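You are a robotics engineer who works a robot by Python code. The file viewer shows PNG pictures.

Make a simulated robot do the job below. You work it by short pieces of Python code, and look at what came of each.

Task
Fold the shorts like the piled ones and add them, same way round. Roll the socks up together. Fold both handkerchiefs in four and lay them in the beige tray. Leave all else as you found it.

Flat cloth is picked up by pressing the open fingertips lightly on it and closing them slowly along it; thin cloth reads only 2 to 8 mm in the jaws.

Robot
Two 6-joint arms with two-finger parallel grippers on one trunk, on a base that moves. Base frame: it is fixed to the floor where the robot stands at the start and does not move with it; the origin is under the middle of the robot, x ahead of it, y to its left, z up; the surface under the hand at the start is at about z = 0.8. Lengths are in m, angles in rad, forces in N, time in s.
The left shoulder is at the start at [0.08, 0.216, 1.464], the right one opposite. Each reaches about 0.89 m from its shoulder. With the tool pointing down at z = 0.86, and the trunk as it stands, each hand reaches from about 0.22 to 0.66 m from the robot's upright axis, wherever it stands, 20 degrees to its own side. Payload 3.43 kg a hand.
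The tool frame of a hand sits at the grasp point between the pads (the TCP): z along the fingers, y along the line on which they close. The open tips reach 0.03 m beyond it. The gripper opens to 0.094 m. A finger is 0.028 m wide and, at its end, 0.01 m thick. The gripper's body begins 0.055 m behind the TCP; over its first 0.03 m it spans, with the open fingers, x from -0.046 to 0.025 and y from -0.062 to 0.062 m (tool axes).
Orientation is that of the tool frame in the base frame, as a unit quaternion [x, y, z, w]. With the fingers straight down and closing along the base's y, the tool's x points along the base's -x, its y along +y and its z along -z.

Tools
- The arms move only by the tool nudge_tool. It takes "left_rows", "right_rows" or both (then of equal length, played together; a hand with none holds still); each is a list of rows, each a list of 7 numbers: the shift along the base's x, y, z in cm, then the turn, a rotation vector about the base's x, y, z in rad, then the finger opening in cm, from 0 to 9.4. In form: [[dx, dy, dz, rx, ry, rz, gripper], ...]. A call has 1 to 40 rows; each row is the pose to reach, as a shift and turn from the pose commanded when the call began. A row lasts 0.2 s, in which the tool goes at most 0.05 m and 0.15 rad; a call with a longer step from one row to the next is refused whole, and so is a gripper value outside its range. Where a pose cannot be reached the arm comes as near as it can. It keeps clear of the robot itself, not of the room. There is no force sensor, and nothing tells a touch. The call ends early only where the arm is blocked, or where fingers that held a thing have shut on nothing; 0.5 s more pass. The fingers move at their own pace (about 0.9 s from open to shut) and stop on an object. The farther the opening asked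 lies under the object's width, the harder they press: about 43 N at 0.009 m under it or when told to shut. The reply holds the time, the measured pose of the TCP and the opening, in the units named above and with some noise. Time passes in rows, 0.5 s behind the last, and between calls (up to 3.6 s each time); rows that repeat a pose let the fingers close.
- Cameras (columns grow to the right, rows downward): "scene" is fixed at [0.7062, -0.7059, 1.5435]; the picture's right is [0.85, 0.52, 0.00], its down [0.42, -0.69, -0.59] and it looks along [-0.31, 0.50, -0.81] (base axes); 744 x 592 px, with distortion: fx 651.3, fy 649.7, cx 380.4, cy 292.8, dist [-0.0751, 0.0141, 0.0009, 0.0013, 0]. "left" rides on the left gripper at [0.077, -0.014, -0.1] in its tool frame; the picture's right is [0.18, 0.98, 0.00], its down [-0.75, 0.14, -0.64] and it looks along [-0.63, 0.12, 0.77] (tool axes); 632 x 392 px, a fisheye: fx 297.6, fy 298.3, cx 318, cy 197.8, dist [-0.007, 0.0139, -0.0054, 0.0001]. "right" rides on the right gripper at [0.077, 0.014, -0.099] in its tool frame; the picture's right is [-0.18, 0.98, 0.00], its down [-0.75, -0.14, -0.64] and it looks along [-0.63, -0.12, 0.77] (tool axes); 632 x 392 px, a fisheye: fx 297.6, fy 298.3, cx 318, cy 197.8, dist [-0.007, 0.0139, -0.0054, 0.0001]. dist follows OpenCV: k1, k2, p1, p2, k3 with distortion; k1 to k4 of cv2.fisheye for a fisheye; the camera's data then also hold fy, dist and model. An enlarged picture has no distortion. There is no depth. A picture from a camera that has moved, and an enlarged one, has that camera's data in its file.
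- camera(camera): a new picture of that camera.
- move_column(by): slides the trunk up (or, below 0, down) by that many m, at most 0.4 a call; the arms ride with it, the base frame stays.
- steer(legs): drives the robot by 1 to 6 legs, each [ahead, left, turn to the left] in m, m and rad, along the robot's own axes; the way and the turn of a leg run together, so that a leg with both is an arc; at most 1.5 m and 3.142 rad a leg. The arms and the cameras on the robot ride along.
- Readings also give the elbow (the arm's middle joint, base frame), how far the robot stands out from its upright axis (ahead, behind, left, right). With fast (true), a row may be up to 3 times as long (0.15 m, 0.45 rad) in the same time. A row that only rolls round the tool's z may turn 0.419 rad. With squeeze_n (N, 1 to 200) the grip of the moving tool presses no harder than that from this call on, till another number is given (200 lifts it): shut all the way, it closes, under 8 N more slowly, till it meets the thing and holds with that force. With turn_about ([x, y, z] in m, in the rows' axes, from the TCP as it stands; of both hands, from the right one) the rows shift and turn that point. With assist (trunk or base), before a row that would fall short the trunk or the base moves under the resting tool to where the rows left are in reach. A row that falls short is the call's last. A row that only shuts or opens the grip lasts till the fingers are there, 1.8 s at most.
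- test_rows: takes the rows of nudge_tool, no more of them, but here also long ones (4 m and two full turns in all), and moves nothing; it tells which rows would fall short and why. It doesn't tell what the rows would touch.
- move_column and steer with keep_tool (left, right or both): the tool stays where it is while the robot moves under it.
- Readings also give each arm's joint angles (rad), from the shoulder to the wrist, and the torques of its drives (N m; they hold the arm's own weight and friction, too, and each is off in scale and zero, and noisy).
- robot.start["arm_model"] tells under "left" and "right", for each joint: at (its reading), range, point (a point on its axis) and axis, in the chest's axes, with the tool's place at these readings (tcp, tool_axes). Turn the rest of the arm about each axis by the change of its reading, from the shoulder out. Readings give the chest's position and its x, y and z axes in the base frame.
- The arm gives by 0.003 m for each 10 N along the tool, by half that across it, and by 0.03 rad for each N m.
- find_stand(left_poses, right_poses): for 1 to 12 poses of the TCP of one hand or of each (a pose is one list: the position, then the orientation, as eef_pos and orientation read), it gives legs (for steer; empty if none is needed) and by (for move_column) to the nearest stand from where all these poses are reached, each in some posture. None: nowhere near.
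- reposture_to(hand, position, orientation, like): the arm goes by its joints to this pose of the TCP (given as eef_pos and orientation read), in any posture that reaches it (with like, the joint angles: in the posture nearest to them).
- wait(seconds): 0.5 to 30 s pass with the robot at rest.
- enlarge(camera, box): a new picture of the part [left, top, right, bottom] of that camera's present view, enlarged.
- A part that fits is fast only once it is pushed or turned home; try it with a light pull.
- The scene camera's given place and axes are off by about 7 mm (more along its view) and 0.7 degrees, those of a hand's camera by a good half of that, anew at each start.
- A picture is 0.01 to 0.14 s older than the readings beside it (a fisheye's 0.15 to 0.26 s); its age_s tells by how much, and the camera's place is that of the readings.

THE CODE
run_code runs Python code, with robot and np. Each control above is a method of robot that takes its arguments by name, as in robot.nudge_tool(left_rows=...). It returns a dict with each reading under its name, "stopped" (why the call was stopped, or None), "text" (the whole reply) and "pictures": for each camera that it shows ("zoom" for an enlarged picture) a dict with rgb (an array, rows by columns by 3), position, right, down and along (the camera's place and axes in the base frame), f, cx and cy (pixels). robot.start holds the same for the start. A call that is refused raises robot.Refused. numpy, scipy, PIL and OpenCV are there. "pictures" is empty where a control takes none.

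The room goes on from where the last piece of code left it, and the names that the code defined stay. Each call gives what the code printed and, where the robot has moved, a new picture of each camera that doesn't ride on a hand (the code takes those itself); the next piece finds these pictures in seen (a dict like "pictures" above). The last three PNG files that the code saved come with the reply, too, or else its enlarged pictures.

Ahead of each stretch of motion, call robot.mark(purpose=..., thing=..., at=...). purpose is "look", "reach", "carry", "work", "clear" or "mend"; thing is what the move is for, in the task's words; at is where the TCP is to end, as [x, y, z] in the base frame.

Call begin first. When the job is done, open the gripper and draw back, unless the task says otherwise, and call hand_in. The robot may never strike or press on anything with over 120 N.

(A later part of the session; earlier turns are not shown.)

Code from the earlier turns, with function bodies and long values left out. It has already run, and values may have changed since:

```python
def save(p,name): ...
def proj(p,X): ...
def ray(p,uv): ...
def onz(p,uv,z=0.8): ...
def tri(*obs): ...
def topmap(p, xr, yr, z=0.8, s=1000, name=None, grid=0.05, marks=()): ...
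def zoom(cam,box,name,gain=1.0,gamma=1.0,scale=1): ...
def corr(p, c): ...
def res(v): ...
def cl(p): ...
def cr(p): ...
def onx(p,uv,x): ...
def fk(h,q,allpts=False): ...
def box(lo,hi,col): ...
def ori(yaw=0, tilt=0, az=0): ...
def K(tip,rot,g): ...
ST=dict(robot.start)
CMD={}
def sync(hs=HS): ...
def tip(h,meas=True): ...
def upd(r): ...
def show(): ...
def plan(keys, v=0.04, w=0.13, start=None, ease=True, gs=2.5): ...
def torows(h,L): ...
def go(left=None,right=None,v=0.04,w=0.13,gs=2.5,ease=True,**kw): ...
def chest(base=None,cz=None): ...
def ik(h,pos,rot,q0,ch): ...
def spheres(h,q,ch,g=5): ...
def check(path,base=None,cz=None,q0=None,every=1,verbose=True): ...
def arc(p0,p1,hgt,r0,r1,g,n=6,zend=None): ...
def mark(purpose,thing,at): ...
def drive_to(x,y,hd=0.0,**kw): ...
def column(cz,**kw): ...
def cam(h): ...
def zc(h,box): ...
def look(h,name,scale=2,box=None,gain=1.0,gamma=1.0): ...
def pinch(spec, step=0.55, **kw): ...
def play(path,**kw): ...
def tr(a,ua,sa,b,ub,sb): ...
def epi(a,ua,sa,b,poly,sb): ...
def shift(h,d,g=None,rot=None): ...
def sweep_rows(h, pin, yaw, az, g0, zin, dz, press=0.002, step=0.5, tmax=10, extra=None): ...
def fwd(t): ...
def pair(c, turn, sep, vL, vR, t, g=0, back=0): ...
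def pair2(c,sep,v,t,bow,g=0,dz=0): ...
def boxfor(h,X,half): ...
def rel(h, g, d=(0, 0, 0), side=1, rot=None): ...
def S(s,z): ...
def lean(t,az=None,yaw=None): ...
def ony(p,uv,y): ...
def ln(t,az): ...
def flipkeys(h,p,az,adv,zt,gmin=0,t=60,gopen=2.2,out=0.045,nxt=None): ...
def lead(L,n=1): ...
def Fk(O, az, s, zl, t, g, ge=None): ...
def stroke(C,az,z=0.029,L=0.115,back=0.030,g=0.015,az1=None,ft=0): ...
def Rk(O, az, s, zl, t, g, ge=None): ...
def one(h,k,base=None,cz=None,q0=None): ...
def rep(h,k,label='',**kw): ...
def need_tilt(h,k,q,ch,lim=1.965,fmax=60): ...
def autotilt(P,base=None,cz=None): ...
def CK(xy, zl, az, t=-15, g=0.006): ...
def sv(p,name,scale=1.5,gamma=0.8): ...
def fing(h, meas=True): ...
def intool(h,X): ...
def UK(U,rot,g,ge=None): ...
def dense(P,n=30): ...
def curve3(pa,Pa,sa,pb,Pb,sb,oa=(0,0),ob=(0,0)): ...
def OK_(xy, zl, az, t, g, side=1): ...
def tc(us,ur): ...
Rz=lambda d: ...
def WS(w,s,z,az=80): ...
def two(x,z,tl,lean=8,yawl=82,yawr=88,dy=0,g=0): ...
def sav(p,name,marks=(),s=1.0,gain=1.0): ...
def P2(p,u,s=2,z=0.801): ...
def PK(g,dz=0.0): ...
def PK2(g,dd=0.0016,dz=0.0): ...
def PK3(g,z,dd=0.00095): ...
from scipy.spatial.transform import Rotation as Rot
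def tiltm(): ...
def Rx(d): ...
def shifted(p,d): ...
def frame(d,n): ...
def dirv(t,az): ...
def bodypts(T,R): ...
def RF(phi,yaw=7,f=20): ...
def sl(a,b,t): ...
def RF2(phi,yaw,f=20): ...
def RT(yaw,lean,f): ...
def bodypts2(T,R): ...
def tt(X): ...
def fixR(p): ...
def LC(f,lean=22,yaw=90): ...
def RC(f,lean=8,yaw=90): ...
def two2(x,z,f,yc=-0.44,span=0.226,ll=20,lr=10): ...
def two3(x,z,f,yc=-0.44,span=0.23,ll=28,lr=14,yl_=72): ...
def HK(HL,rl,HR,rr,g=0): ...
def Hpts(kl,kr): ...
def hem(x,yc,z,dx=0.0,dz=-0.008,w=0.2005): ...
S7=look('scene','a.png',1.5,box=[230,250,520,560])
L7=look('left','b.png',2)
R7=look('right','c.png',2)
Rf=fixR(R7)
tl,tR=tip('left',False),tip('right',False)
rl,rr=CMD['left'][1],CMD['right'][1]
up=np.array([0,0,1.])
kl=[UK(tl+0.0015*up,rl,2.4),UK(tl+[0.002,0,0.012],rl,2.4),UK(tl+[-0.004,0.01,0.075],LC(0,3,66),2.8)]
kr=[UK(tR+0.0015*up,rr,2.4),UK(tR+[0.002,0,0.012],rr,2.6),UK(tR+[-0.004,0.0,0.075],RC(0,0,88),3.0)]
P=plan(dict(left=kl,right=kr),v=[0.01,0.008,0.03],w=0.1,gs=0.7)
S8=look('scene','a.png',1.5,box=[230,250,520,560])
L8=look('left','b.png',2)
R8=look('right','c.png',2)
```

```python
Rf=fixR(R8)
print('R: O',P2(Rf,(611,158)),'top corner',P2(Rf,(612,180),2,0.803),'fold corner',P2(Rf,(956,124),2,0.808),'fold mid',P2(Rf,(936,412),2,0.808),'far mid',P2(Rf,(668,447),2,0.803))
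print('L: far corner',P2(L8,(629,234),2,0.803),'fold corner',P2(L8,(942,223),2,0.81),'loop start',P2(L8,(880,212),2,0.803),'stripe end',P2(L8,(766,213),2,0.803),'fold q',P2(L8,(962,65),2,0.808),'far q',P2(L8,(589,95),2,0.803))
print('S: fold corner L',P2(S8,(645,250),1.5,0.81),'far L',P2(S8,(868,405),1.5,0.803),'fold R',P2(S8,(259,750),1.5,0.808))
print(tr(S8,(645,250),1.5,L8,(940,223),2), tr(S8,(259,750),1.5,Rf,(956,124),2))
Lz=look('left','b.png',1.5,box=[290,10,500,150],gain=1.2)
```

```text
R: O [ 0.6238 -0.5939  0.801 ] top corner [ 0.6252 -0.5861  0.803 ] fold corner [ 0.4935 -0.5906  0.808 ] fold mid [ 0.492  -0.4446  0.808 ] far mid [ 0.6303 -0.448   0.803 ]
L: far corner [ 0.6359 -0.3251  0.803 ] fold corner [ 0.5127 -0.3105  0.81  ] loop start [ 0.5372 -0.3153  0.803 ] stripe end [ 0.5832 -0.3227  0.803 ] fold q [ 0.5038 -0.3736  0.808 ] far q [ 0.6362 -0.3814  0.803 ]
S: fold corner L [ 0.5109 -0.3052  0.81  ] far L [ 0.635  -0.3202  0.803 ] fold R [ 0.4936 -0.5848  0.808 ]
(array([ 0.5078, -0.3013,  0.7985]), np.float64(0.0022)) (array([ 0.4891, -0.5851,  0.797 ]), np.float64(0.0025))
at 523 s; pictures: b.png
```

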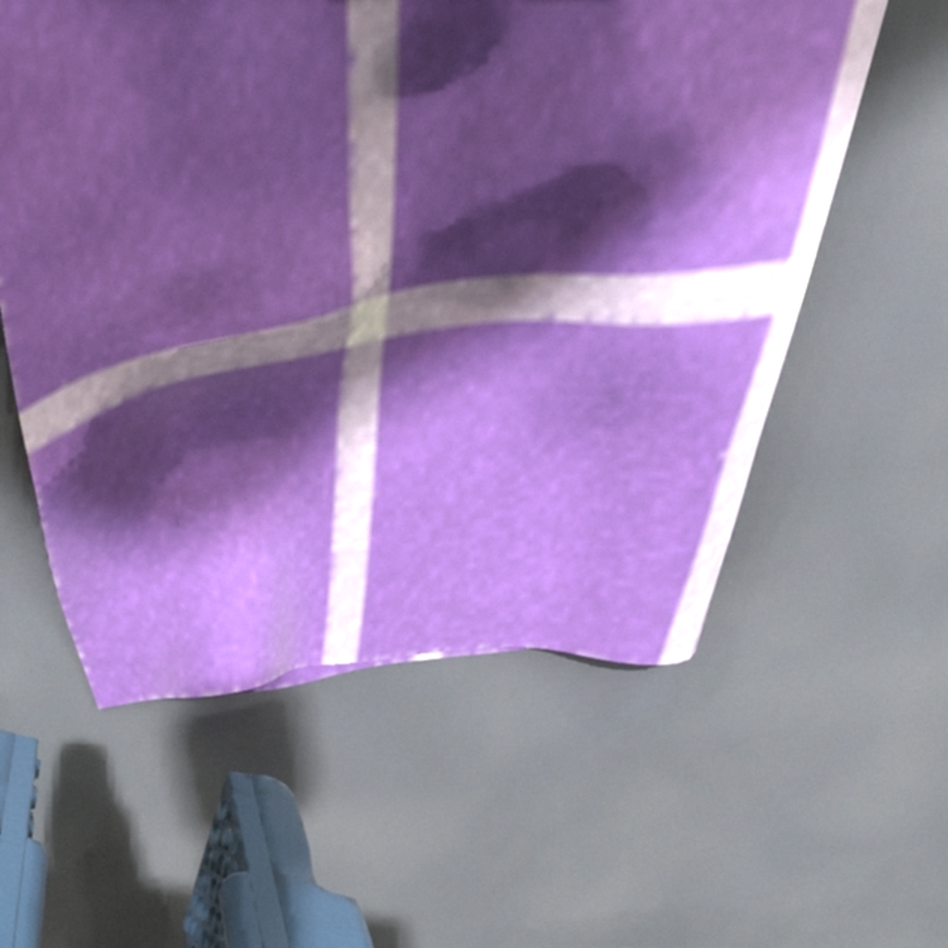

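```python
Rp=ori(90-5,2,0); Tp=np.array([0.517,-0.3315,0.8003])
Rl=Rz(-5)*Rx(32)*fwd(28)*ori(90); Tl=Tp+[-0.003,-0.037,0.087]
Rg=Rz(-5)*frame(dirv(46,287),np.array([0.8,0.1,0.58])); Tg=np.array([0.565,-0.368,0.83])
def RF3(phi,yaw,f=20,a=-3): return Rz(a)*Rx(phi)*fwd(f)*ori(yaw,0,0)
park=K([0.40,-0.78,0.925],ori(20,10,0),3.2)
seq=[('pinch',K([0.60,-0.22,0.93],Rg,3.6),K(Tp,Rp,3)),('lift',K([0.59,-0.25,0.91],Rg,3.6),K(Tl,Rl,0)),('grasp',K(Tg,Rg,3.6),K(Tl,Rl,0)),
 ('apex',K([0.575,-0.45,0.897],RF3(0,10),0),park),('a2',K([0.572,-0.50,0.88],RF3(24,32),0),park),('a3',K([0.57,-0.54,0.84],RF3(33,28),0),park),('land',K([0.57,-0.56,0.815],RF3(33,10),0),park),('out',K([0.56,-0.59,0.86],RF3(33,10),2),park)]
for base,cz in (((0.026,-0.467,-0.011),1.39),((0.026,-0.467,-0.011),1.33),((0.026,-0.51,-0.011),1.39),((0.026,-0.50,-0.011),1.35)):
    print(base,cz); q=check(dict(left=[s[1] for s in seq],right=[s[2] for s in seq]),base=base,cz=cz)
```

```text
(0.026, -0.467, -0.011) 1.39
 0 | l [ 0.42  0.41  1.34  0.82 -1.84  0.99] e0.000 wall0.168 sill0.34 tab0.161 | r [-0.73  0.56  0.91 -0.02 -1.45 -0.77] e0.000 wall0.235 sill0.27 tab0.077 | gap 0.078
 1 | l [ 0.37  0.35  1.38  0.81 -1.78  1.00] e0.000 wall0.178 sill0.33 tab0.141 | r [-0.65  0.02  1.78  0.05 -1.07 -0.71] e0.000 wall0.290 sill0.26 tab0.118 | gap 0.123
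 2 | l [ 0.13  0.20  1.33  0.80 -1.48  1.03] e0.000 wall0.203 sill0.28 tab0.061 | r [-0.65  0.02  1.78  0.05 -1.07 -0.71] e0.000 wall0.290 sill0.26 tab0.118 | gap 0.041
 3 | l [-0.45  0.24  1.68 -0.14 -1.59  0.56] e0.000 wall0.229 sill0.19 tab0.166 | r [ 0.35 -0.15  2.26  0.07 -1.94 -0.68] e0.000 wall0.385 sill0.33 tab0.199 | gap 0.232
 4 | l [-0.71  0.43  1.27 -0.54 -1.65  1.09] e0.000 wall0.232 sill0.19 tab0.133 | r [ 0.35 -0.15  2.26  0.07 -1.94 -0.68] e0.000 wall0.385 sill0.33 tab0.199 | gap 0.131
 5 | l [-0.81  0.64  0.74 -0.65 -1.53  1.23] e0.000 wall0.235 sill0.20 tab0.078 | r [ 0.35 -0.15  2.26  0.07 -1.94 -0.68] e0.000 wall0.385 sill0.33 tab0.199 | gap 0.071
 6 | l [-0.83  0.86  0.22 -0.67 -1.30  1.12] e0.002 wall0.237 sill0.21 tab0.054 | r [ 0.35 -0.15  2.26  0.07 -1.94 -0.68] e0.000 wall0.385 sill0.33 tab0.199 | gap 0.057
 7 | l [-0.88  0.80  0.50 -0.64 -1.51  1.02] e0.000 wall0.245 sill0.20 tab0.098 | r [ 0.35 -0.15  2.26  0.07 -1.94 -0.68] e0.000 wall0.385 sill0.33 tab0.199 | gap 0.026
(0.026, -0.467, -0.011) 1.33
 0 | l [ 0.42  0.44  1.49  0.86 -1.96  1.13] e0.000 wall0.168 sill0.34 tab0.160 | r [-0.73  0.54  1.14 -0.02 -1.65 -0.77] e0.000 wall0.235 sill0.27 tab0.077 | gap 0.078
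 1 | l [ 0.37  0.37  1.53  0.85 -1.90  1.14] e0.000 wall0.178 sill0.33 tab0.141 | r [-0.65  0.05  1.93  0.04 -1.26 -0.70] e0.000 wall0.290 sill0.26 tab0.118 | gap 0.123
 2 | l [ 0.13  0.19  1.53  0.80 -1.61  1.17] e0.000 wall0.203 sill0.28 tab0.061 | r [-0.65  0.05  1.93  0.04 -1.26 -0.70] e0.000 wall0.290 sill0.26 tab0.118 | gap 0.041
 3 | l [-0.45  0.29  1.80 -0.14 -1.76  0.54] e0.000 wall0.229 sill0.19 tab0.166 | r [ 0.35 -0.14  2.40  0.07 -2.01 -0.67] e0.022 wall0.393 sill0.34 tab0.184 | gap 0.230
 4 | l [-0.71  0.45  1.43 -0.55 -1.81  1.00] e0.000 wall0.232 sill0.19 tab0.133 | r [ 0.35 -0.14  2.40  0.07 -2.01 -0.67] e0.022 wall0.393 sill0.34 tab0.184 | gap 0.134
 5 | l [-0.81  0.59  1.02 -0.66 -1.71  1.09] e0.000 wall0.235 sill0.20 tab0.078 | r [ 0.35 -0.14  2.40  0.07 -2.01 -0.67] e0.022 wall0.393 sill0.34 tab0.184 | gap 0.073
 6 | l [-0.83  0.67  0.80 -0.65 -1.62  0.88] e0.000 wall0.236 sill0.21 tab0.053 | r [ 0.35 -0.14  2.40  0.07 -2.01 -0.67] e0.022 wall0.393 sill0.34 tab0.184 | gap 0.059
 7 | l [-0.88  0.71  0.87 -0.65 -1.73  0.85] e0.000 wall0.245 sill0.20 tab0.098 | r [ 0.35 -0.14  2.40  0.07 -2.01 -0.67] e0.022 wall0.393 sill0.34 tab0.184 | gap 0.031
(0.026, -0.51, -0.011) 1.39
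 0 | l [ 0.50  0.47  1.25  0.81 -1.87  0.91] e0.000 wall0.168 sill0.34 tab0.161 | r [-0.78  0.71  0.65 -0.02 -1.33 -0.71] e0.000 wall0.235 sill0.27 tab0.077 | gap 0.078
 1 | l [ 0.45  0.40  1.30  0.81 -1.82  0.93] e0.000 wall0.178 sill0.33 tab0.141 | r [-0.74  0.09  1.69 -0.02 -1.06 -0.61] e0.000 wall0.290 sill0.26 tab0.118 | gap 0.123
 2 | l [ 0.23  0.22  1.30  0.80 -1.54  0.96] e0.000 wall0.203 sill0.28 tab0.061 | r [-0.74  0.09  1.69 -0.02 -1.06 -0.61] e0.000 wall0.290 sill0.26 tab0.118 | gap 0.041
 3 | l [-0.36  0.19  1.74 -0.11 -1.60  0.47] e0.000 wall0.229 sill0.19 tab0.166 | r [ 0.20 -0.19  2.29  0.04 -1.93 -0.54] e0.000 wall0.385 sill0.33 tab0.199 | gap 0.232
 4 | l [-0.64  0.35  1.40 -0.54 -1.66  1.01] e0.000 wall0.232 sill0.19 tab0.133 | r [ 0.20 -0.19  2.29  0.04 -1.93 -0.54] e0.000 wall0.385 sill0.33 tab0.199 | gap 0.131
 5 | l [-0.75  0.50  0.98 -0.66 -1.58  1.13] e0.000 wall0.235 sill0.20 tab0.078 | r [ 0.20 -0.19  2.29  0.04 -1.93 -0.54] e0.000 wall0.385 sill0.33 tab0.199 | gap 0.069
 6 | l [-0.78  0.60  0.73 -0.66 -1.47  0.93] e0.000 wall0.236 sill0.21 tab0.053 | r [ 0.20 -0.19  2.29  0.04 -1.93 -0.54] e0.000 wall0.385 sill0.33 tab0.199 | gap 0.056
 7 | l [-0.83  0.61  0.86 -0.65 -1.61  0.88] e0.000 wall0.245 sill0.20 tab0.098 | r [ 0.20 -0.19  2.29  0.04 -1.93 -0.54] e0.000 wall0.385 sill0.33 tab0.199 | gap 0.026
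(0.026, -0.5, -0.011) 1.35
 0 | l [ 0.48  0.47  1.38  0.84 -1.94  1.02] e0.000 wall0.168 sill0.34 tab0.161 | r [-0.77  0.63  0.93 -0.02 -1.53 -0.72] e0.000 wall0.235 sill0.27 tab0.077 | gap 0.078
 1 | l [ 0.43  0.39  1.43  0.84 -1.90  1.04] e0.000 wall0.178 sill0.33 tab0.141 | r [-0.72  0.09  1.82 -0.01 -1.18 -0.63] e0.000 wall0.290 sill0.26 tab0.118 | gap 0.123
 2 | l [ 0.20  0.21  1.45  0.80 -1.62  1.07] e0.000 wall0.203 sill0.28 tab0.061 | r [-0.72  0.09  1.82 -0.01 -1.18 -0.63] e0.000 wall0.290 sill0.26 tab0.118 | gap 0.041
 3 | l [-0.38  0.23  1.81 -0.12 -1.71  0.48] e0.000 wall0.229 sill0.19 tab0.166 | r [ 0.23 -0.16  2.38  0.05 -2.01 -0.57] e0.010 wall0.389 sill0.33 tab0.192 | gap 0.232
 4 | l [-0.66  0.38  1.48 -0.55 -1.76  0.97] e0.000 wall0.232 sill0.19 tab0.133 | r [ 0.23 -0.16  2.38  0.05 -2.01 -0.57] e0.010 wall0.389 sill0.33 tab0.192 | gap 0.134
 5 | l [-0.77  0.51  1.09 -0.66 -1.68  1.06] e0.000 wall0.235 sill0.20 tab0.078 | r [ 0.23 -0.16  2.38  0.05 -2.01 -0.57] e0.010 wall0.389 sill0.33 tab0.192 | gap 0.071
 6 | l [-0.79  0.58  0.90 -0.65 -1.60  0.85] e0.000 wall0.236 sill0.21 tab0.053 | r [ 0.23 -0.16  2.38  0.05 -2.01 -0.57] e0.010 wall0.389 sill0.33 tab0.192 | gap 0.058
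 7 | l [-0.84  0.61  0.98 -0.65 -1.72  0.82] e0.000 wall0.245 sill0.20 tab0.098 | r [ 0.23 -0.16  2.38  0.05 -2.01 -0.57] e0.010 wall0.389 sill0.33 tab0.192 | gap 0.029
at 523 s; pictures: none, as the robot has not moved
```

```python
Rp=ori(90-7,2,0)
kl=[K([0.62,-0.29,0.915],sl(CMD['left'][1],Rg,0.5),3.2),K([0.598,-0.235,0.92],Rg,3.6),K([0.595,-0.232,0.918],Rg,3.6)]
kr=[K([0.57,-0.47,0.88],sl(CMD['right'][1],Rp,0.5),3.0),K([0.520,-0.345,0.85],Rp,3.0),K([0.5165,-0.332,0.826],Rp,3.0)]
P=plan(dict(left=kl,right=kr),v=0.035,w=0.13); print(len(P['left'])); q=check(P,every=1)
```

```text
9
 0 | l [-0.14  0.50  1.30  0.02 -1.78  1.31] e0.000 wall0.124 sill0.17 tab0.168 | r [-0.25  0.48  1.32 -0.00 -1.79 -1.29] e0.000 wall0.142 sill0.09 tab0.162 | gap 0.072
 1 | l [-0.05  0.46  1.39  0.14 -1.80  1.26] e0.000 wall0.129 sill0.19 tab0.176 | r [-0.32  0.46  1.34 -0.00 -1.79 -1.21] e0.000 wall0.156 sill0.11 tab0.161 | gap 0.081
 2 | l [ 0.04  0.44  1.44  0.28 -1.81  1.22] e0.000 wall0.134 sill0.22 tab0.180 | r [-0.39  0.45  1.35 -0.00 -1.79 -1.13] e0.000 wall0.169 sill0.12 tab0.159 | gap 0.083
 3 | l [ 0.12  0.42  1.45  0.41 -1.81  1.18] e0.000 wall0.141 sill0.25 tab0.177 | r [-0.46  0.45  1.34 -0.01 -1.78 -1.04] e0.000 wall0.183 sill0.14 tab0.157 | gap 0.087
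 4 | l [ 0.20  0.40  1.45  0.52 -1.81  1.13] e0.000 wall0.148 sill0.28 tab0.172 | r [-0.53  0.46  1.32 -0.01 -1.76 -0.96] e0.000 wall0.198 sill0.17 tab0.153 | gap 0.087
 5 | l [ 0.28  0.39  1.42  0.63 -1.81  1.08] e0.000 wall0.156 sill0.31 tab0.166 | r [-0.61  0.47  1.27 -0.02 -1.72 -0.88] e0.000 wall0.213 sill0.20 tab0.146 | gap 0.087
 6 | l [ 0.35  0.39  1.39  0.74 -1.81  1.03] e0.000 wall0.165 sill0.33 tab0.158 | r [-0.67  0.50  1.21 -0.02 -1.68 -0.80] e0.000 wall0.225 sill0.23 tab0.136 | gap 0.087
 7 | l [ 0.40  0.38  1.35  0.82 -1.81  0.99] e0.000 wall0.171 sill0.33 tab0.150 | r [-0.71  0.52  1.12 -0.02 -1.61 -0.75] e0.000 wall0.233 sill0.26 tab0.122 | gap 0.079
 8 | l [ 0.40  0.38  1.35  0.82 -1.81  0.99] e0.000 wall0.173 sill0.34 tab0.149 | r [-0.73  0.54  1.02 -0.02 -1.54 -0.73] e0.000 wall0.236 sill0.27 tab0.103 | gap 0.068
at 523 s; pictures: none, as the robot has not moved
```

```python
mark('reach','purple handkerchief',kr[-1][0])
print(play(P)); show()
R9=look('right','c.png',2); L9=look('left','b.png',2); Rz9=look('right','a.png',1.5,box=[240,40,420,200])
```

```text
True
left tip [ 0.5953 -0.2317  0.9169] err mm [ 0.3  0.3 -1.1] rot 0.005 open 0.0355 q [0.412, 0.38, 0.0, 1.342, 0.82, -1.812, 0.977] tau [-1.0, 15.86, 1.1, 8.63, 0.87, 0.03, 0.18]
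right tip [ 0.5162 -0.3318  0.8248] err mm [-0.3  0.2 -1.2] rot 0.006 open 0.0307 q [-0.735, 0.55, 0.0, 1.007, -0.026, -1.534, -0.731] tau [0.44, 14.94, 0.01, 4.8, 0.02, 0.08, -0.22]
t 525.5 base [0.0261, -0.4672, -0.011] chest [0.0268, -0.4697, 1.3905]
at 526 s; pictures: scene, c.png, b.png, a.png
```

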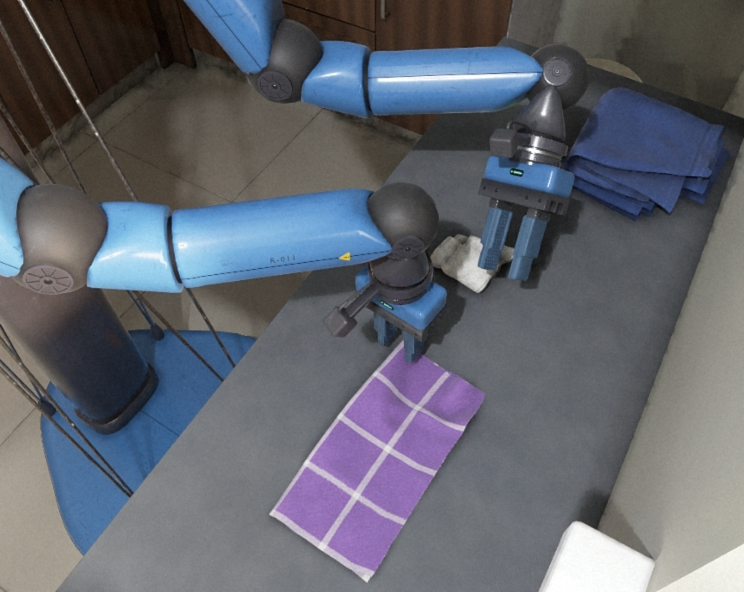

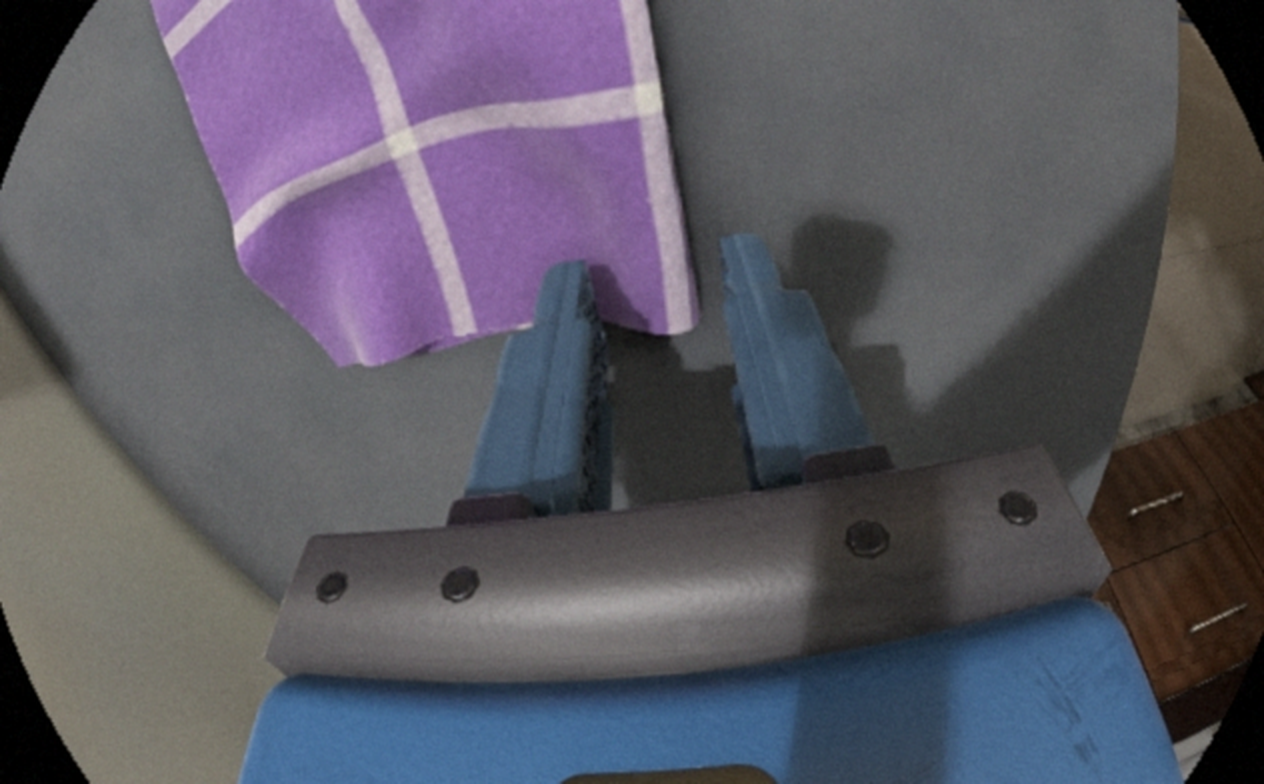

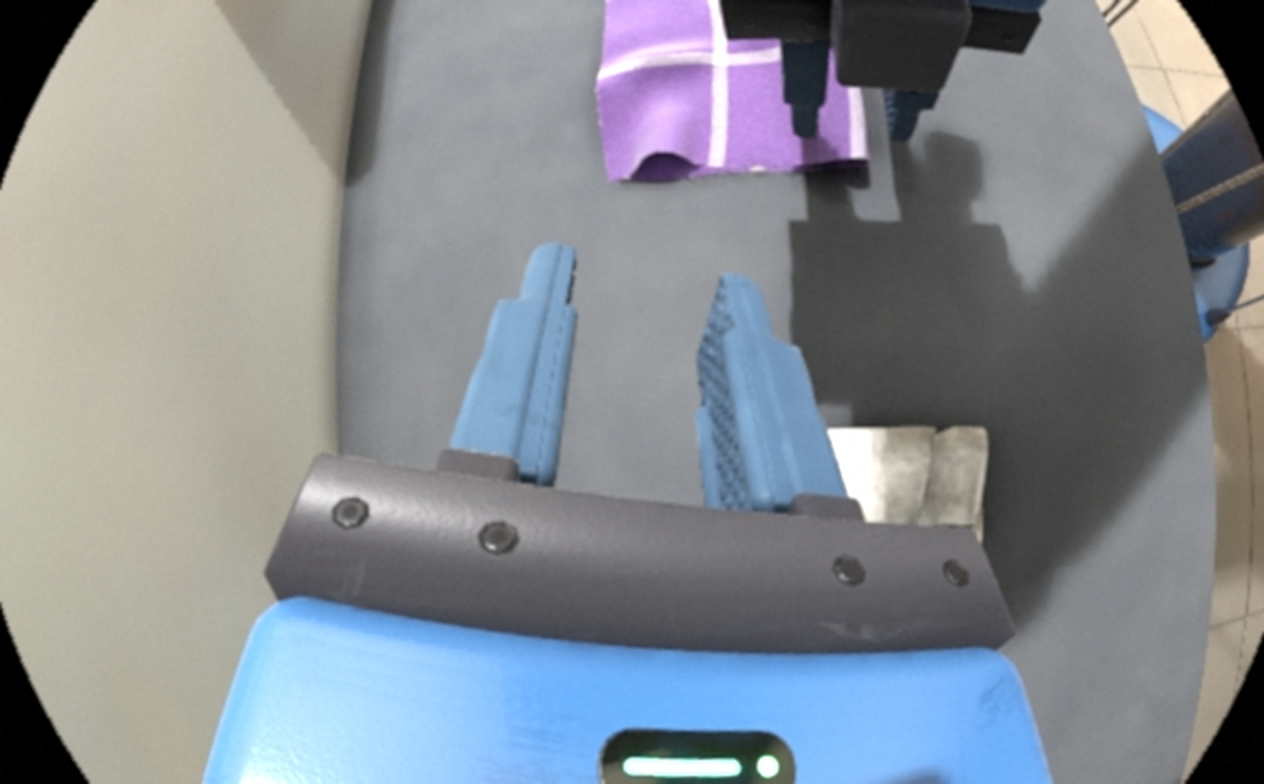

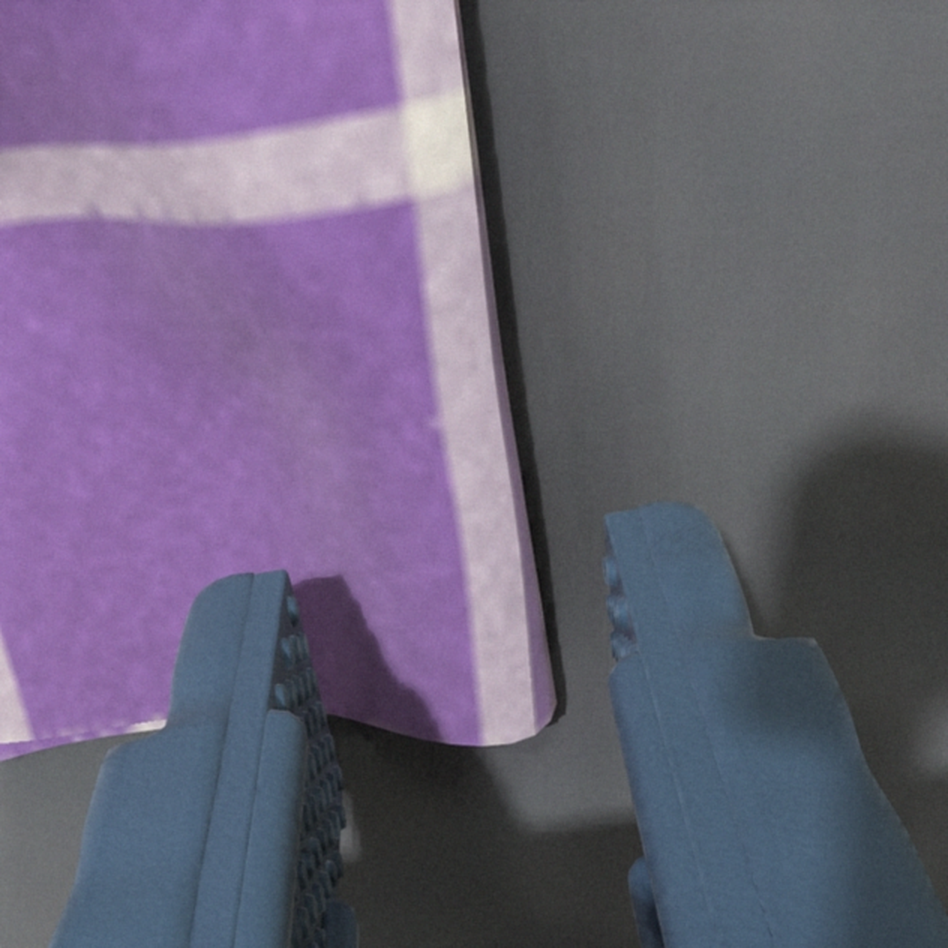

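```python
Rf=fixR(R9)
for z in (0.806,0.81): print(z,P2(Rf,(699,325),2,z),P2(Rf,(662,95),2,z),P2(Rf,(688,240),2,z))
print(tr(Rf,(680,333),2,L9,(859,158),2), tr(Rf,(465,333),2,L9,(717,166),2), P2(L9,(610,180)), P2(L9,(868,170),2,0.803))
M=Rot.from_quat(ST['right_orientation']).as_matrix(); T=tip('right')
for s in(-1,1): print('finger',s,np.array(proj(Rf,T+0.014*M[:,0]+s*0.0153*M[:,1])).ravel()*2, np.array(proj(L9,T-0.014*M[:,0]+s*0.0153*M[:,1])).ravel()*2)
```

```text
0.806 [ 0.5091 -0.31    0.806 ] [ 0.5009 -0.3786  0.806 ] [ 0.5053 -0.338   0.806 ]
0.81 [ 0.5087 -0.3127  0.81  ] [ 0.5007 -0.3794  0.81  ] [ 0.5049 -0.3398  0.81  ]
(array([ 0.5159, -0.3133,  0.8122]), np.float64(0.0016)) (array([ 0.5828, -0.3243,  0.7998]), np.float64(0.0)) [ 0.6357 -0.326   0.801 ] [ 0.5128 -0.3116  0.803 ]
finger -1 [584.3095 265.407 ] [823.0196 135.7052]
finger 1 [708.8458 245.2262] [892.8936 137.9975]
at 526 s; pictures: none, as the robot has not moved
```

```python
Tp=np.array([0.5165,-0.3318,0.8003])
mark('reach','purple handkerchief',K(Tp,Rp,3)[0])
P=plan(dict(right=[K(Tp+[0,0,0.008],Rp,3.0),K(Tp,Rp,3.0),K(Tp+[0.0005,0,0],Rp,1.5),K(Tp+[0.001,0,0.0005],Rp,0.0),K(Tp+[0.001,0,0.0012],Rp,0.0)]),v=[0.015,0.005,0.01,0.01,0.0004],gs=0.5,ease=False); print(len(P['right']))
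print(play(P)); show()
R9=look('right','c.png',2); Lz=look('left','b.png',1.5,box=[280,0,500,140])
```

```text
11
True
left tip [ 0.5947 -0.2316  0.9172] err mm [-0.3  0.4 -0.8] rot 0.005 open 0.0355 q [0.412, 0.38, 0.0, 1.344, 0.82, -1.813, 0.977] tau [-1.32, 15.62, 1.08, 8.25, 0.99, -0.03, 0.14]
right tip [ 0.5172 -0.3303  0.8015] err mm [-0.3  1.5  0. ] rot 0.007 open 0.0019 q [-0.735, 0.567, 0.0, 0.902, -0.028, -1.44, -0.726] tau [1.03, 14.42, -0.17, 4.4, -0.48, 0.4, -0.16]
t 534.5 base [0.0261, -0.4672, -0.011] chest [0.0262, -0.4693, 1.3905]
at 535 s; pictures: scene, c.png, b.png
```

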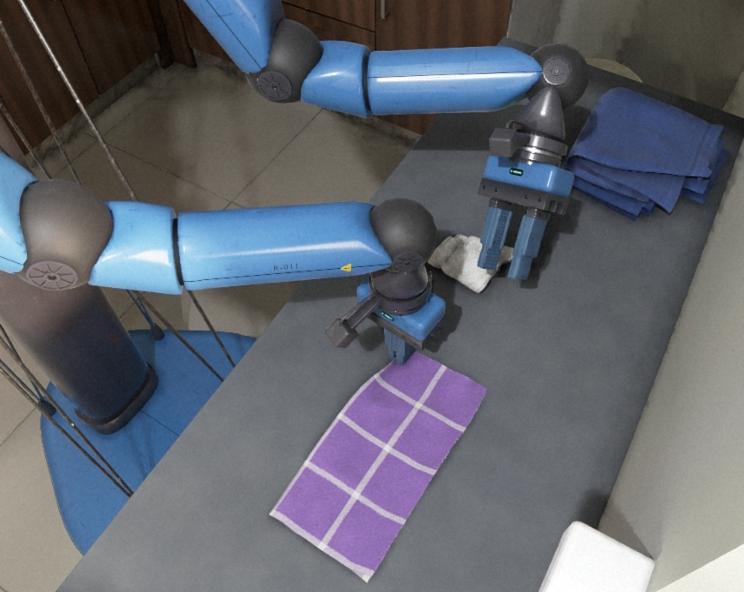

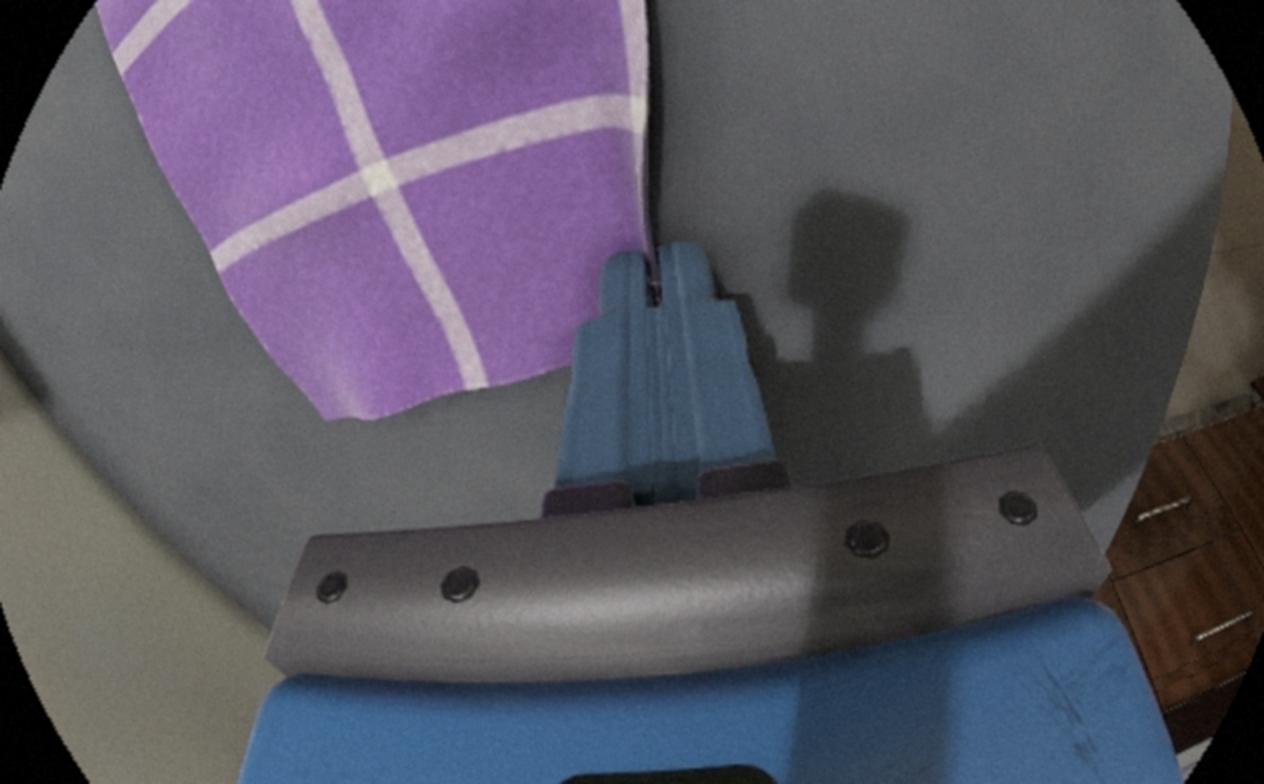

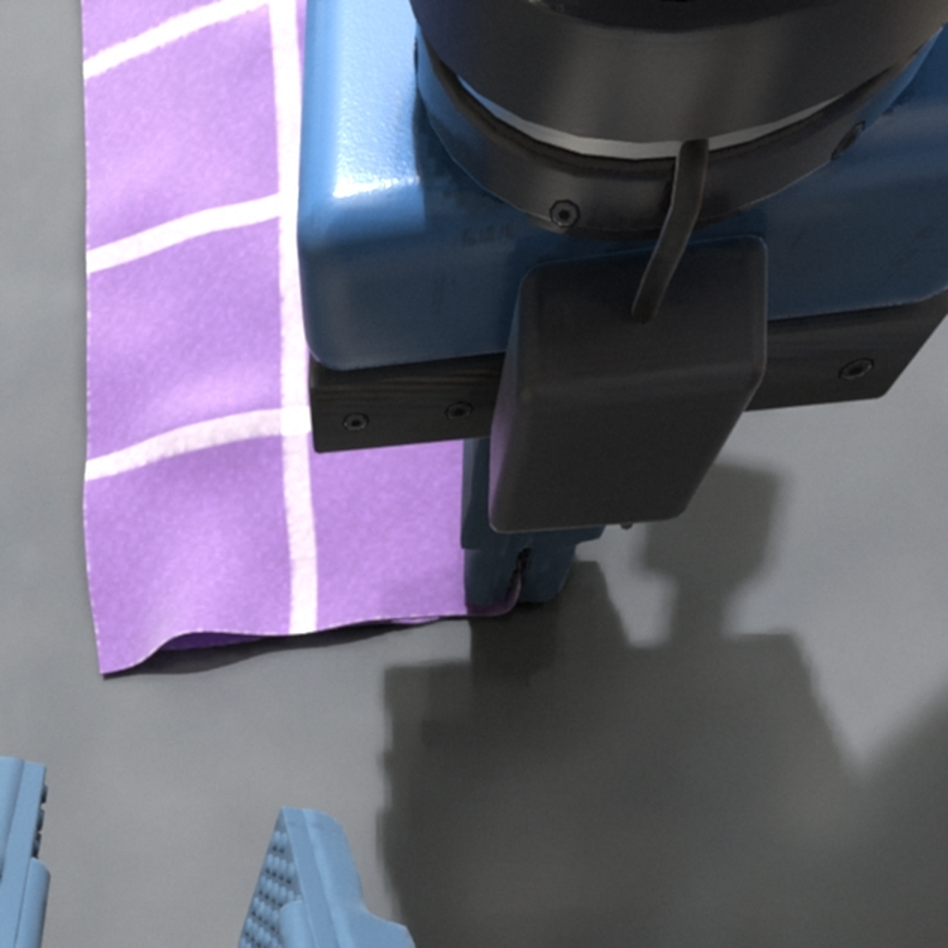

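```python
Rl=Rz(-5)*Rx(32)*fwd(28)*ori(90); Tl=Tp+[0.008,-0.037,0.087]
kr=[K(Tp+[0.003,-0.004,0.025],sl(Rp,Rl,0.2),0),K(Tp+[0.006,-0.018,0.06],sl(Rp,Rl,0.6),0),K(Tl,Rl,0)]
kl=[K([0.597,-0.24,0.912],Rg,3.6),K([0.60,-0.255,0.903],Rg,3.6),K([0.60,-0.275,0.893],Rg,3.6)]
P=plan(dict(left=kl,right=kr),v=0.018,w=0.11); print(len(P['right'])); q=check(P,every=2)
mark('work','purple handkerchief',kr[-1][0])
print(play(P)); show()
S10=look('scene','a.png',1.5,box=[300,250,540,480]); L10=look('left','b.png',2); R10=look('right','c.png',2)
```

```text
8
 0 | l [ 0.39  0.38  1.34  0.81 -1.80  0.99] e0.000 wall0.172 sill0.34 tab0.146 | r [-0.72  0.51  1.03 -0.02 -1.46 -0.73] e0.000 wall0.238 sill0.27 tab0.086 | gap 0.070
 2 | l [ 0.37  0.37  1.33  0.81 -1.77  0.99] e0.000 wall0.169 sill0.33 tab0.139 | r [-0.70  0.35  1.35 -0.00 -1.43 -0.72] e0.000 wall0.251 sill0.26 tab0.107 | gap 0.098
 4 | l [ 0.35  0.37  1.32  0.81 -1.74  0.99] e0.000 wall0.168 sill0.32 tab0.133 | r [-0.67  0.20  1.57  0.02 -1.31 -0.72] e0.000 wall0.266 sill0.25 tab0.119 | gap 0.102
 6 | l [ 0.32  0.35  1.32  0.81 -1.71  1.00] e0.000 wall0.168 sill0.31 tab0.126 | r [-0.64  0.08  1.72  0.05 -1.13 -0.73] e0.000 wall0.279 sill0.25 tab0.121 | gap 0.099
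 7 | l [ 0.31  0.35  1.32  0.81 -1.70  1.00] e0.000 wall0.168 sill0.31 tab0.124 | r [-0.63  0.04  1.75  0.06 -1.07 -0.73] e0.000 wall0.279 sill0.25 tab0.118 | gap 0.100
True
left tip [ 0.5992 -0.2751  0.8926] err mm [-0.8 -0.1 -0.4] rot 0.005 open 0.0355 q [0.325, 0.346, 0.0, 1.319, 0.813, -1.709, 0.995] tau [-0.99, 14.89, 1.04, 8.47, 1.01, -0.02, 0.13]
right tip [ 0.5247 -0.3682  0.8861] err mm [ 0.2  0.6 -1.2] rot 0.006 open 0.0019 q [-0.642, 0.049, 0.0, 1.74, 0.049, -1.068, -0.721] tau [0.22, 8.9, -0.14, 5.34, -0.01, 1.22, -0.17]
t 537.2 base [0.0261, -0.4672, -0.011] chest [0.0268, -0.4693, 1.3905]
at 537 s; pictures: scene, a.png, b.png, c.png
```

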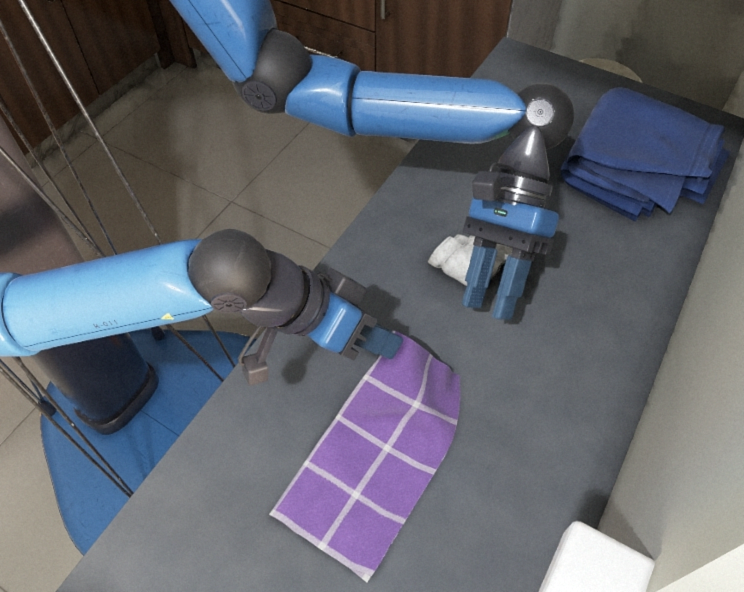

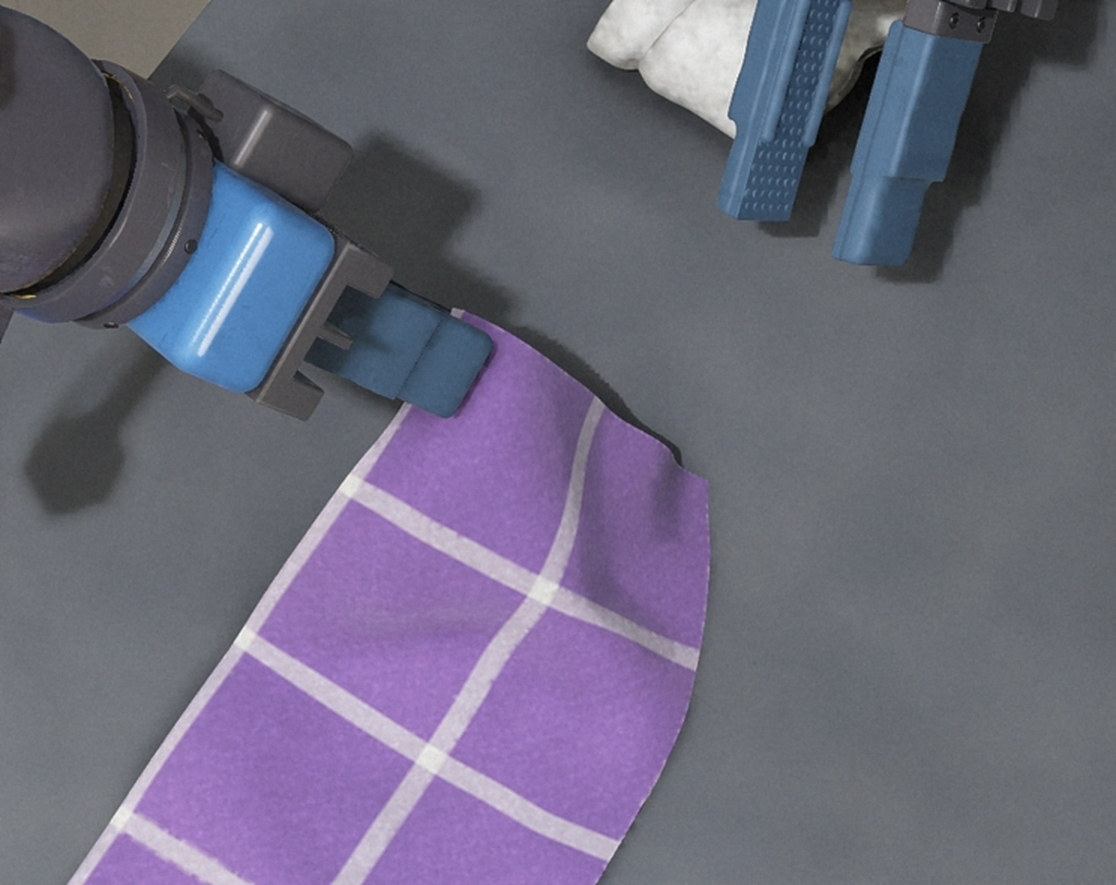

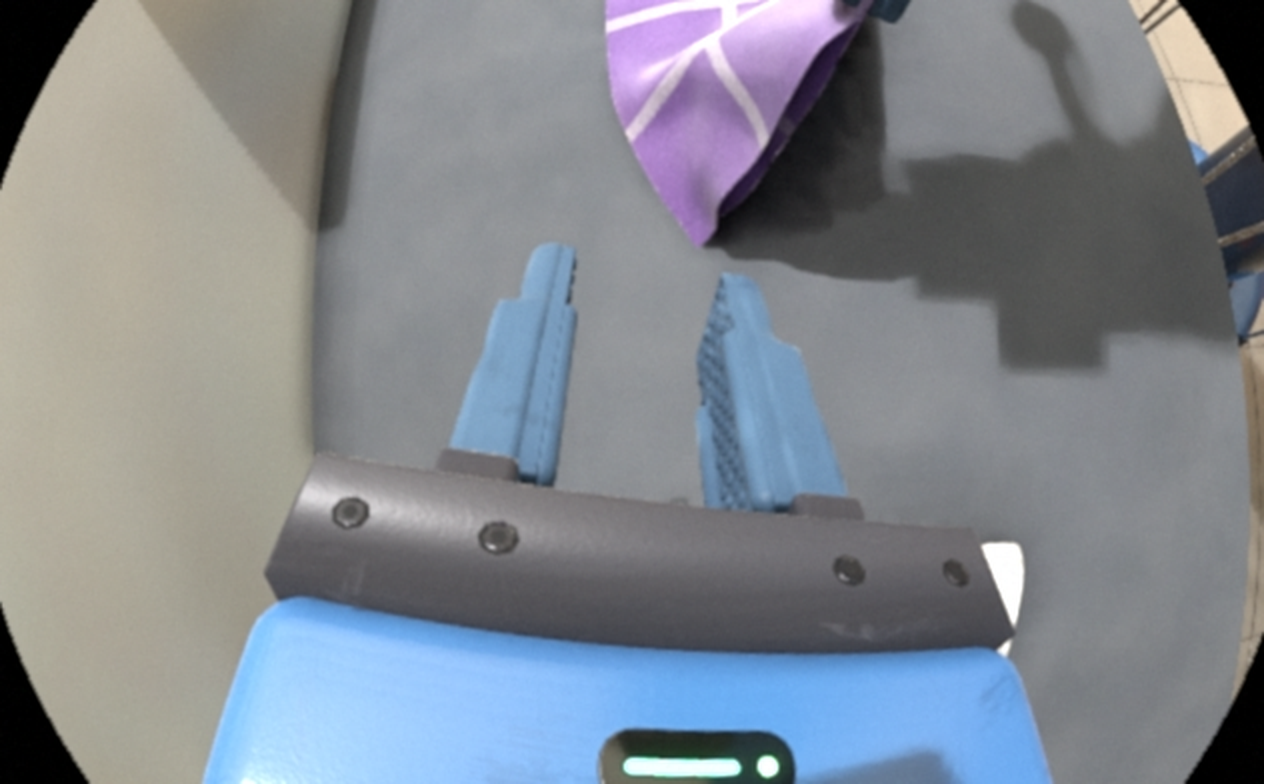

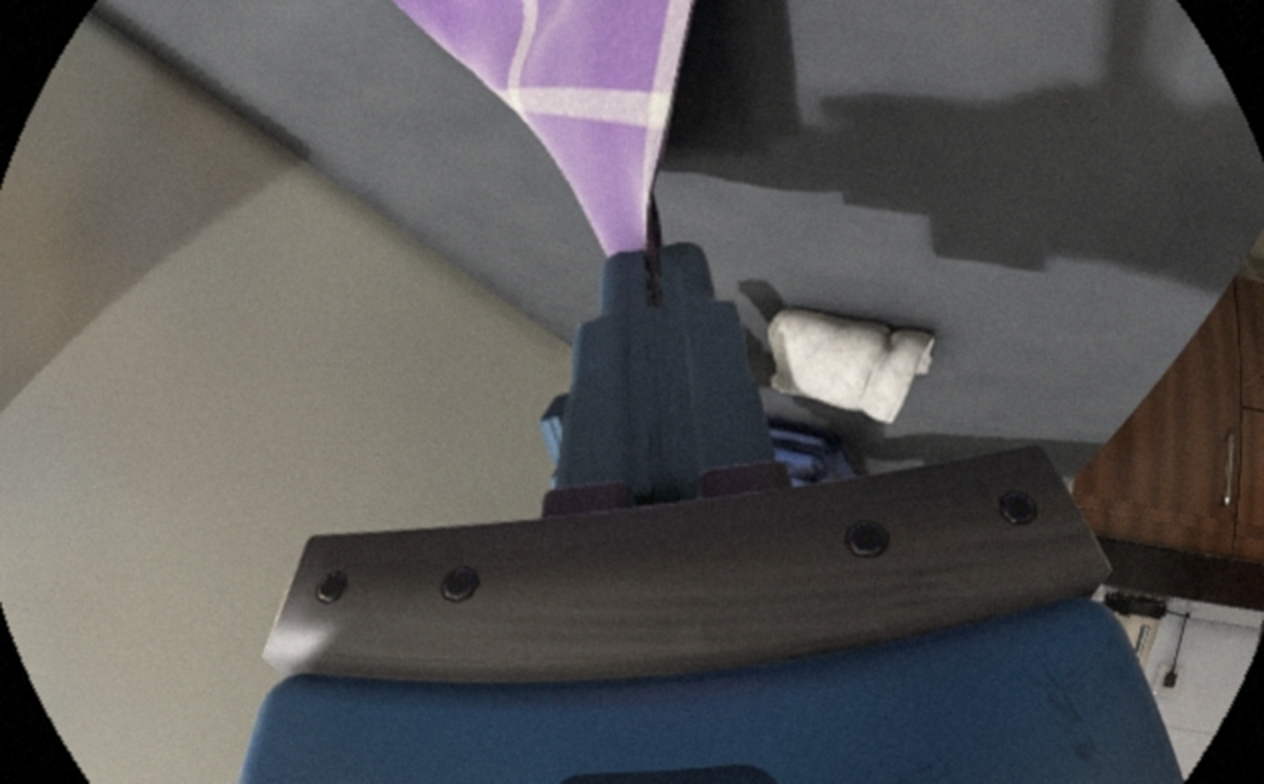

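```python
Ss=shifted(S10,np.array([0.001,-0.0055,0]))
pts={}
for n,a,b in [('stripe',(598,400),(765,141)),('cross',(543,592),(712,43)),('corner',(708,481),(703,247)),('farq',(697,660),(631,135)),('kink',(676,455),(719,208))]:
    pts[n],e=tr(Ss,a,1.5,L10,b,2); print(n,pts[n],e, 'raw',tr(S10,a,1.5,L10,b,2))
print('corner on table',P2(L10,(703,247),2,0.803),P2(Ss,(708,481),1.5,0.803))
print('cross R',tr(fixR(R10),(515,100),2,L10,(712,43),2))
Lz=look('left','b.png',1.5,box=[295,0,455,135],gain=1.3,gamma=0.7)
```

```text
stripe [ 0.5613 -0.3369  0.851 ] 0.0006 raw (array([ 0.5614, -0.3341,  0.8561]), np.float64(0.0006))
cross [ 0.5756 -0.397   0.833 ] 0.0006 raw (array([ 0.5753, -0.3935,  0.8374]), np.float64(0.0005))
corner [ 0.5954 -0.3185  0.8003] 0.0015 raw (array([ 0.5949, -0.3163,  0.8063]), np.float64(0.0018))
farq [ 0.6222 -0.3783  0.8002] 0.001 raw (array([ 0.6213, -0.3751,  0.8052]), np.float64(0.0014))
kink [ 0.5849 -0.3263  0.8211] 0.0016 raw (array([ 0.5846, -0.3238,  0.8267]), np.float64(0.0018))
corner on table [ 0.5936 -0.3181  0.803 ] [ 0.5971 -0.3195  0.803 ]
cross R (array([ 0.5767, -0.3974,  0.8332]), np.float64(0.0008))
at 537 s; pictures: b.png
```

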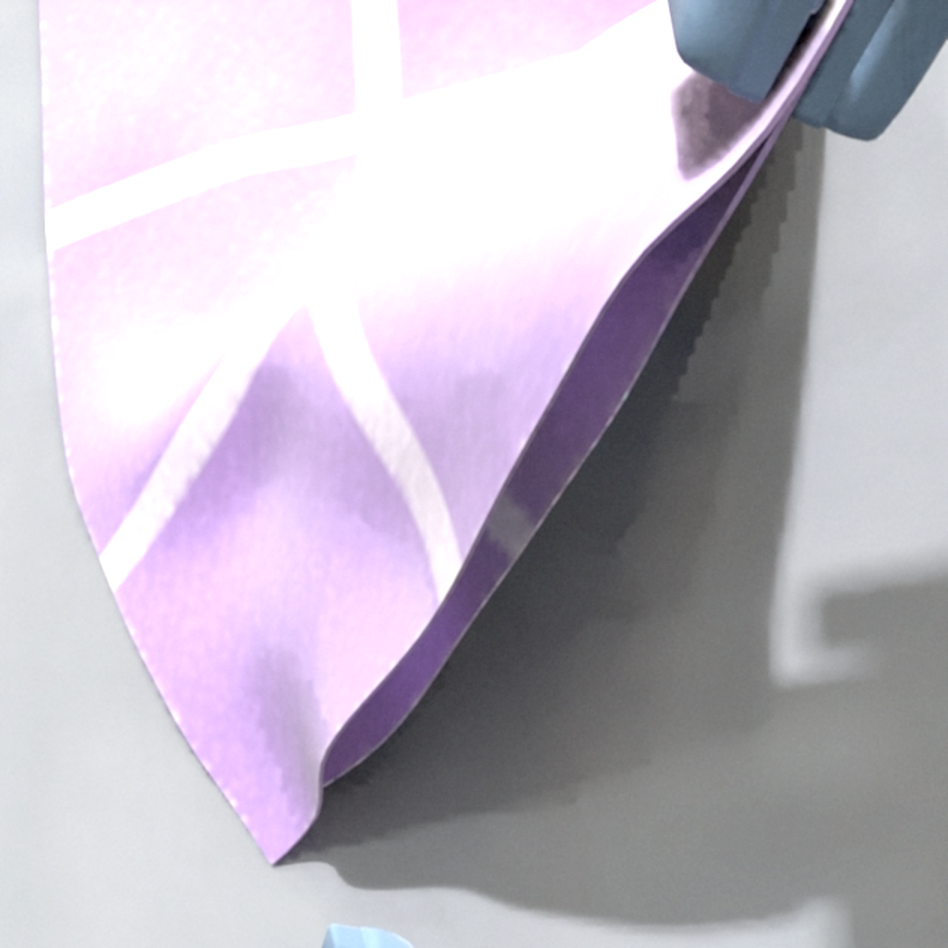

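```python
nn=np.array([0.806,0.017,0.583]); Rg2=frame(dirv(49,284),nn); dg=Rg2.apply([0,0,1]); aa=dg-(dg@nn)*nn; aa/=np.linalg.norm(aa)
ee=np.array([0.563,0.255,-0.786]); ss=np.array([0.222,-0.935,-0.28])
print(dg,dg@ss,dg@ee,dg@nn)
Tg=pts['stripe']+0.006*ee+0.027*ss-0.004*nn; print(Tg)
kl=[K(Tg-0.07*aa+0.018*nn,Rg2,3.9),K(Tg-0.04*aa+0.001*nn,Rg2,3.9),K(Tg,Rg2,3.9)]
P=plan(dict(left=kl),v=[0.025,0.018,0.012],w=0.11); print(len(P['left'])); q=check(P,every=2)
print('body low',bodypts2(Tg,Rg2)[:,2].min())
mark('reach','purple handkerchief',kl[-1][0])
print(play(P)); show()
S11=look('scene','a.png',1.5,box=[340,270,520,440]); L11=look('left','b.png',2); Lz=look('left','c.png',1.5,box=[240,40,420,200])
```

```text
[ 0.1826 -0.7323 -0.6561] 0.9089219936145065 0.43172104410843204 -0.24777126661262447
[ 0.5674 -0.3607  0.8364]
9
 0 | l [ 0.31  0.30  1.39  0.82 -1.71  1.01] e0.000 wall0.184 sill0.31 tab0.122 | gap 0.085
 2 | l [ 0.29  0.18  1.50  0.86 -1.67  1.01] e0.000 wall0.218 sill0.31 tab0.108 | gap 0.048
 4 | l [ 0.24  0.16  1.45  0.86 -1.58  0.99] e0.000 wall0.220 sill0.31 tab0.083 | gap 0.037
 6 | l [ 0.19  0.17  1.39  0.85 -1.51  0.98] e0.000 wall0.214 sill0.30 tab0.068 | gap 0.037
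 8 | l [ 0.16  0.19  1.33  0.86 -1.47  0.98] e0.000 wall0.205 sill0.29 tab0.061 | gap 0.039
body low 0.8497086494338387
True
left tip [ 0.5668 -0.361   0.8359] err mm [-0.6 -0.3 -0.5] rot 0.002 open 0.0385 q [0.171, 0.187, 0.0, 1.34, 0.855, -1.475, 0.977] tau [-0.93, 12.53, 1.03, 8.42, 1.03, 0.1, 0.09]
right tip [ 0.5247 -0.3682  0.8861] err mm [ 0.2  0.6 -1.2] rot 0.006 open 0.0019 q [-0.642, 0.049, 0.0, 1.74, 0.049, -1.068, -0.721] tau [0.06, 8.56, -0.26, 5.29, -0.01, 1.21, -0.17]
t 539.6 base [0.0261, -0.4672, -0.011] chest [0.0268, -0.4693, 1.3905]
at 540 s; pictures: scene, a.png, b.png, c.png
```

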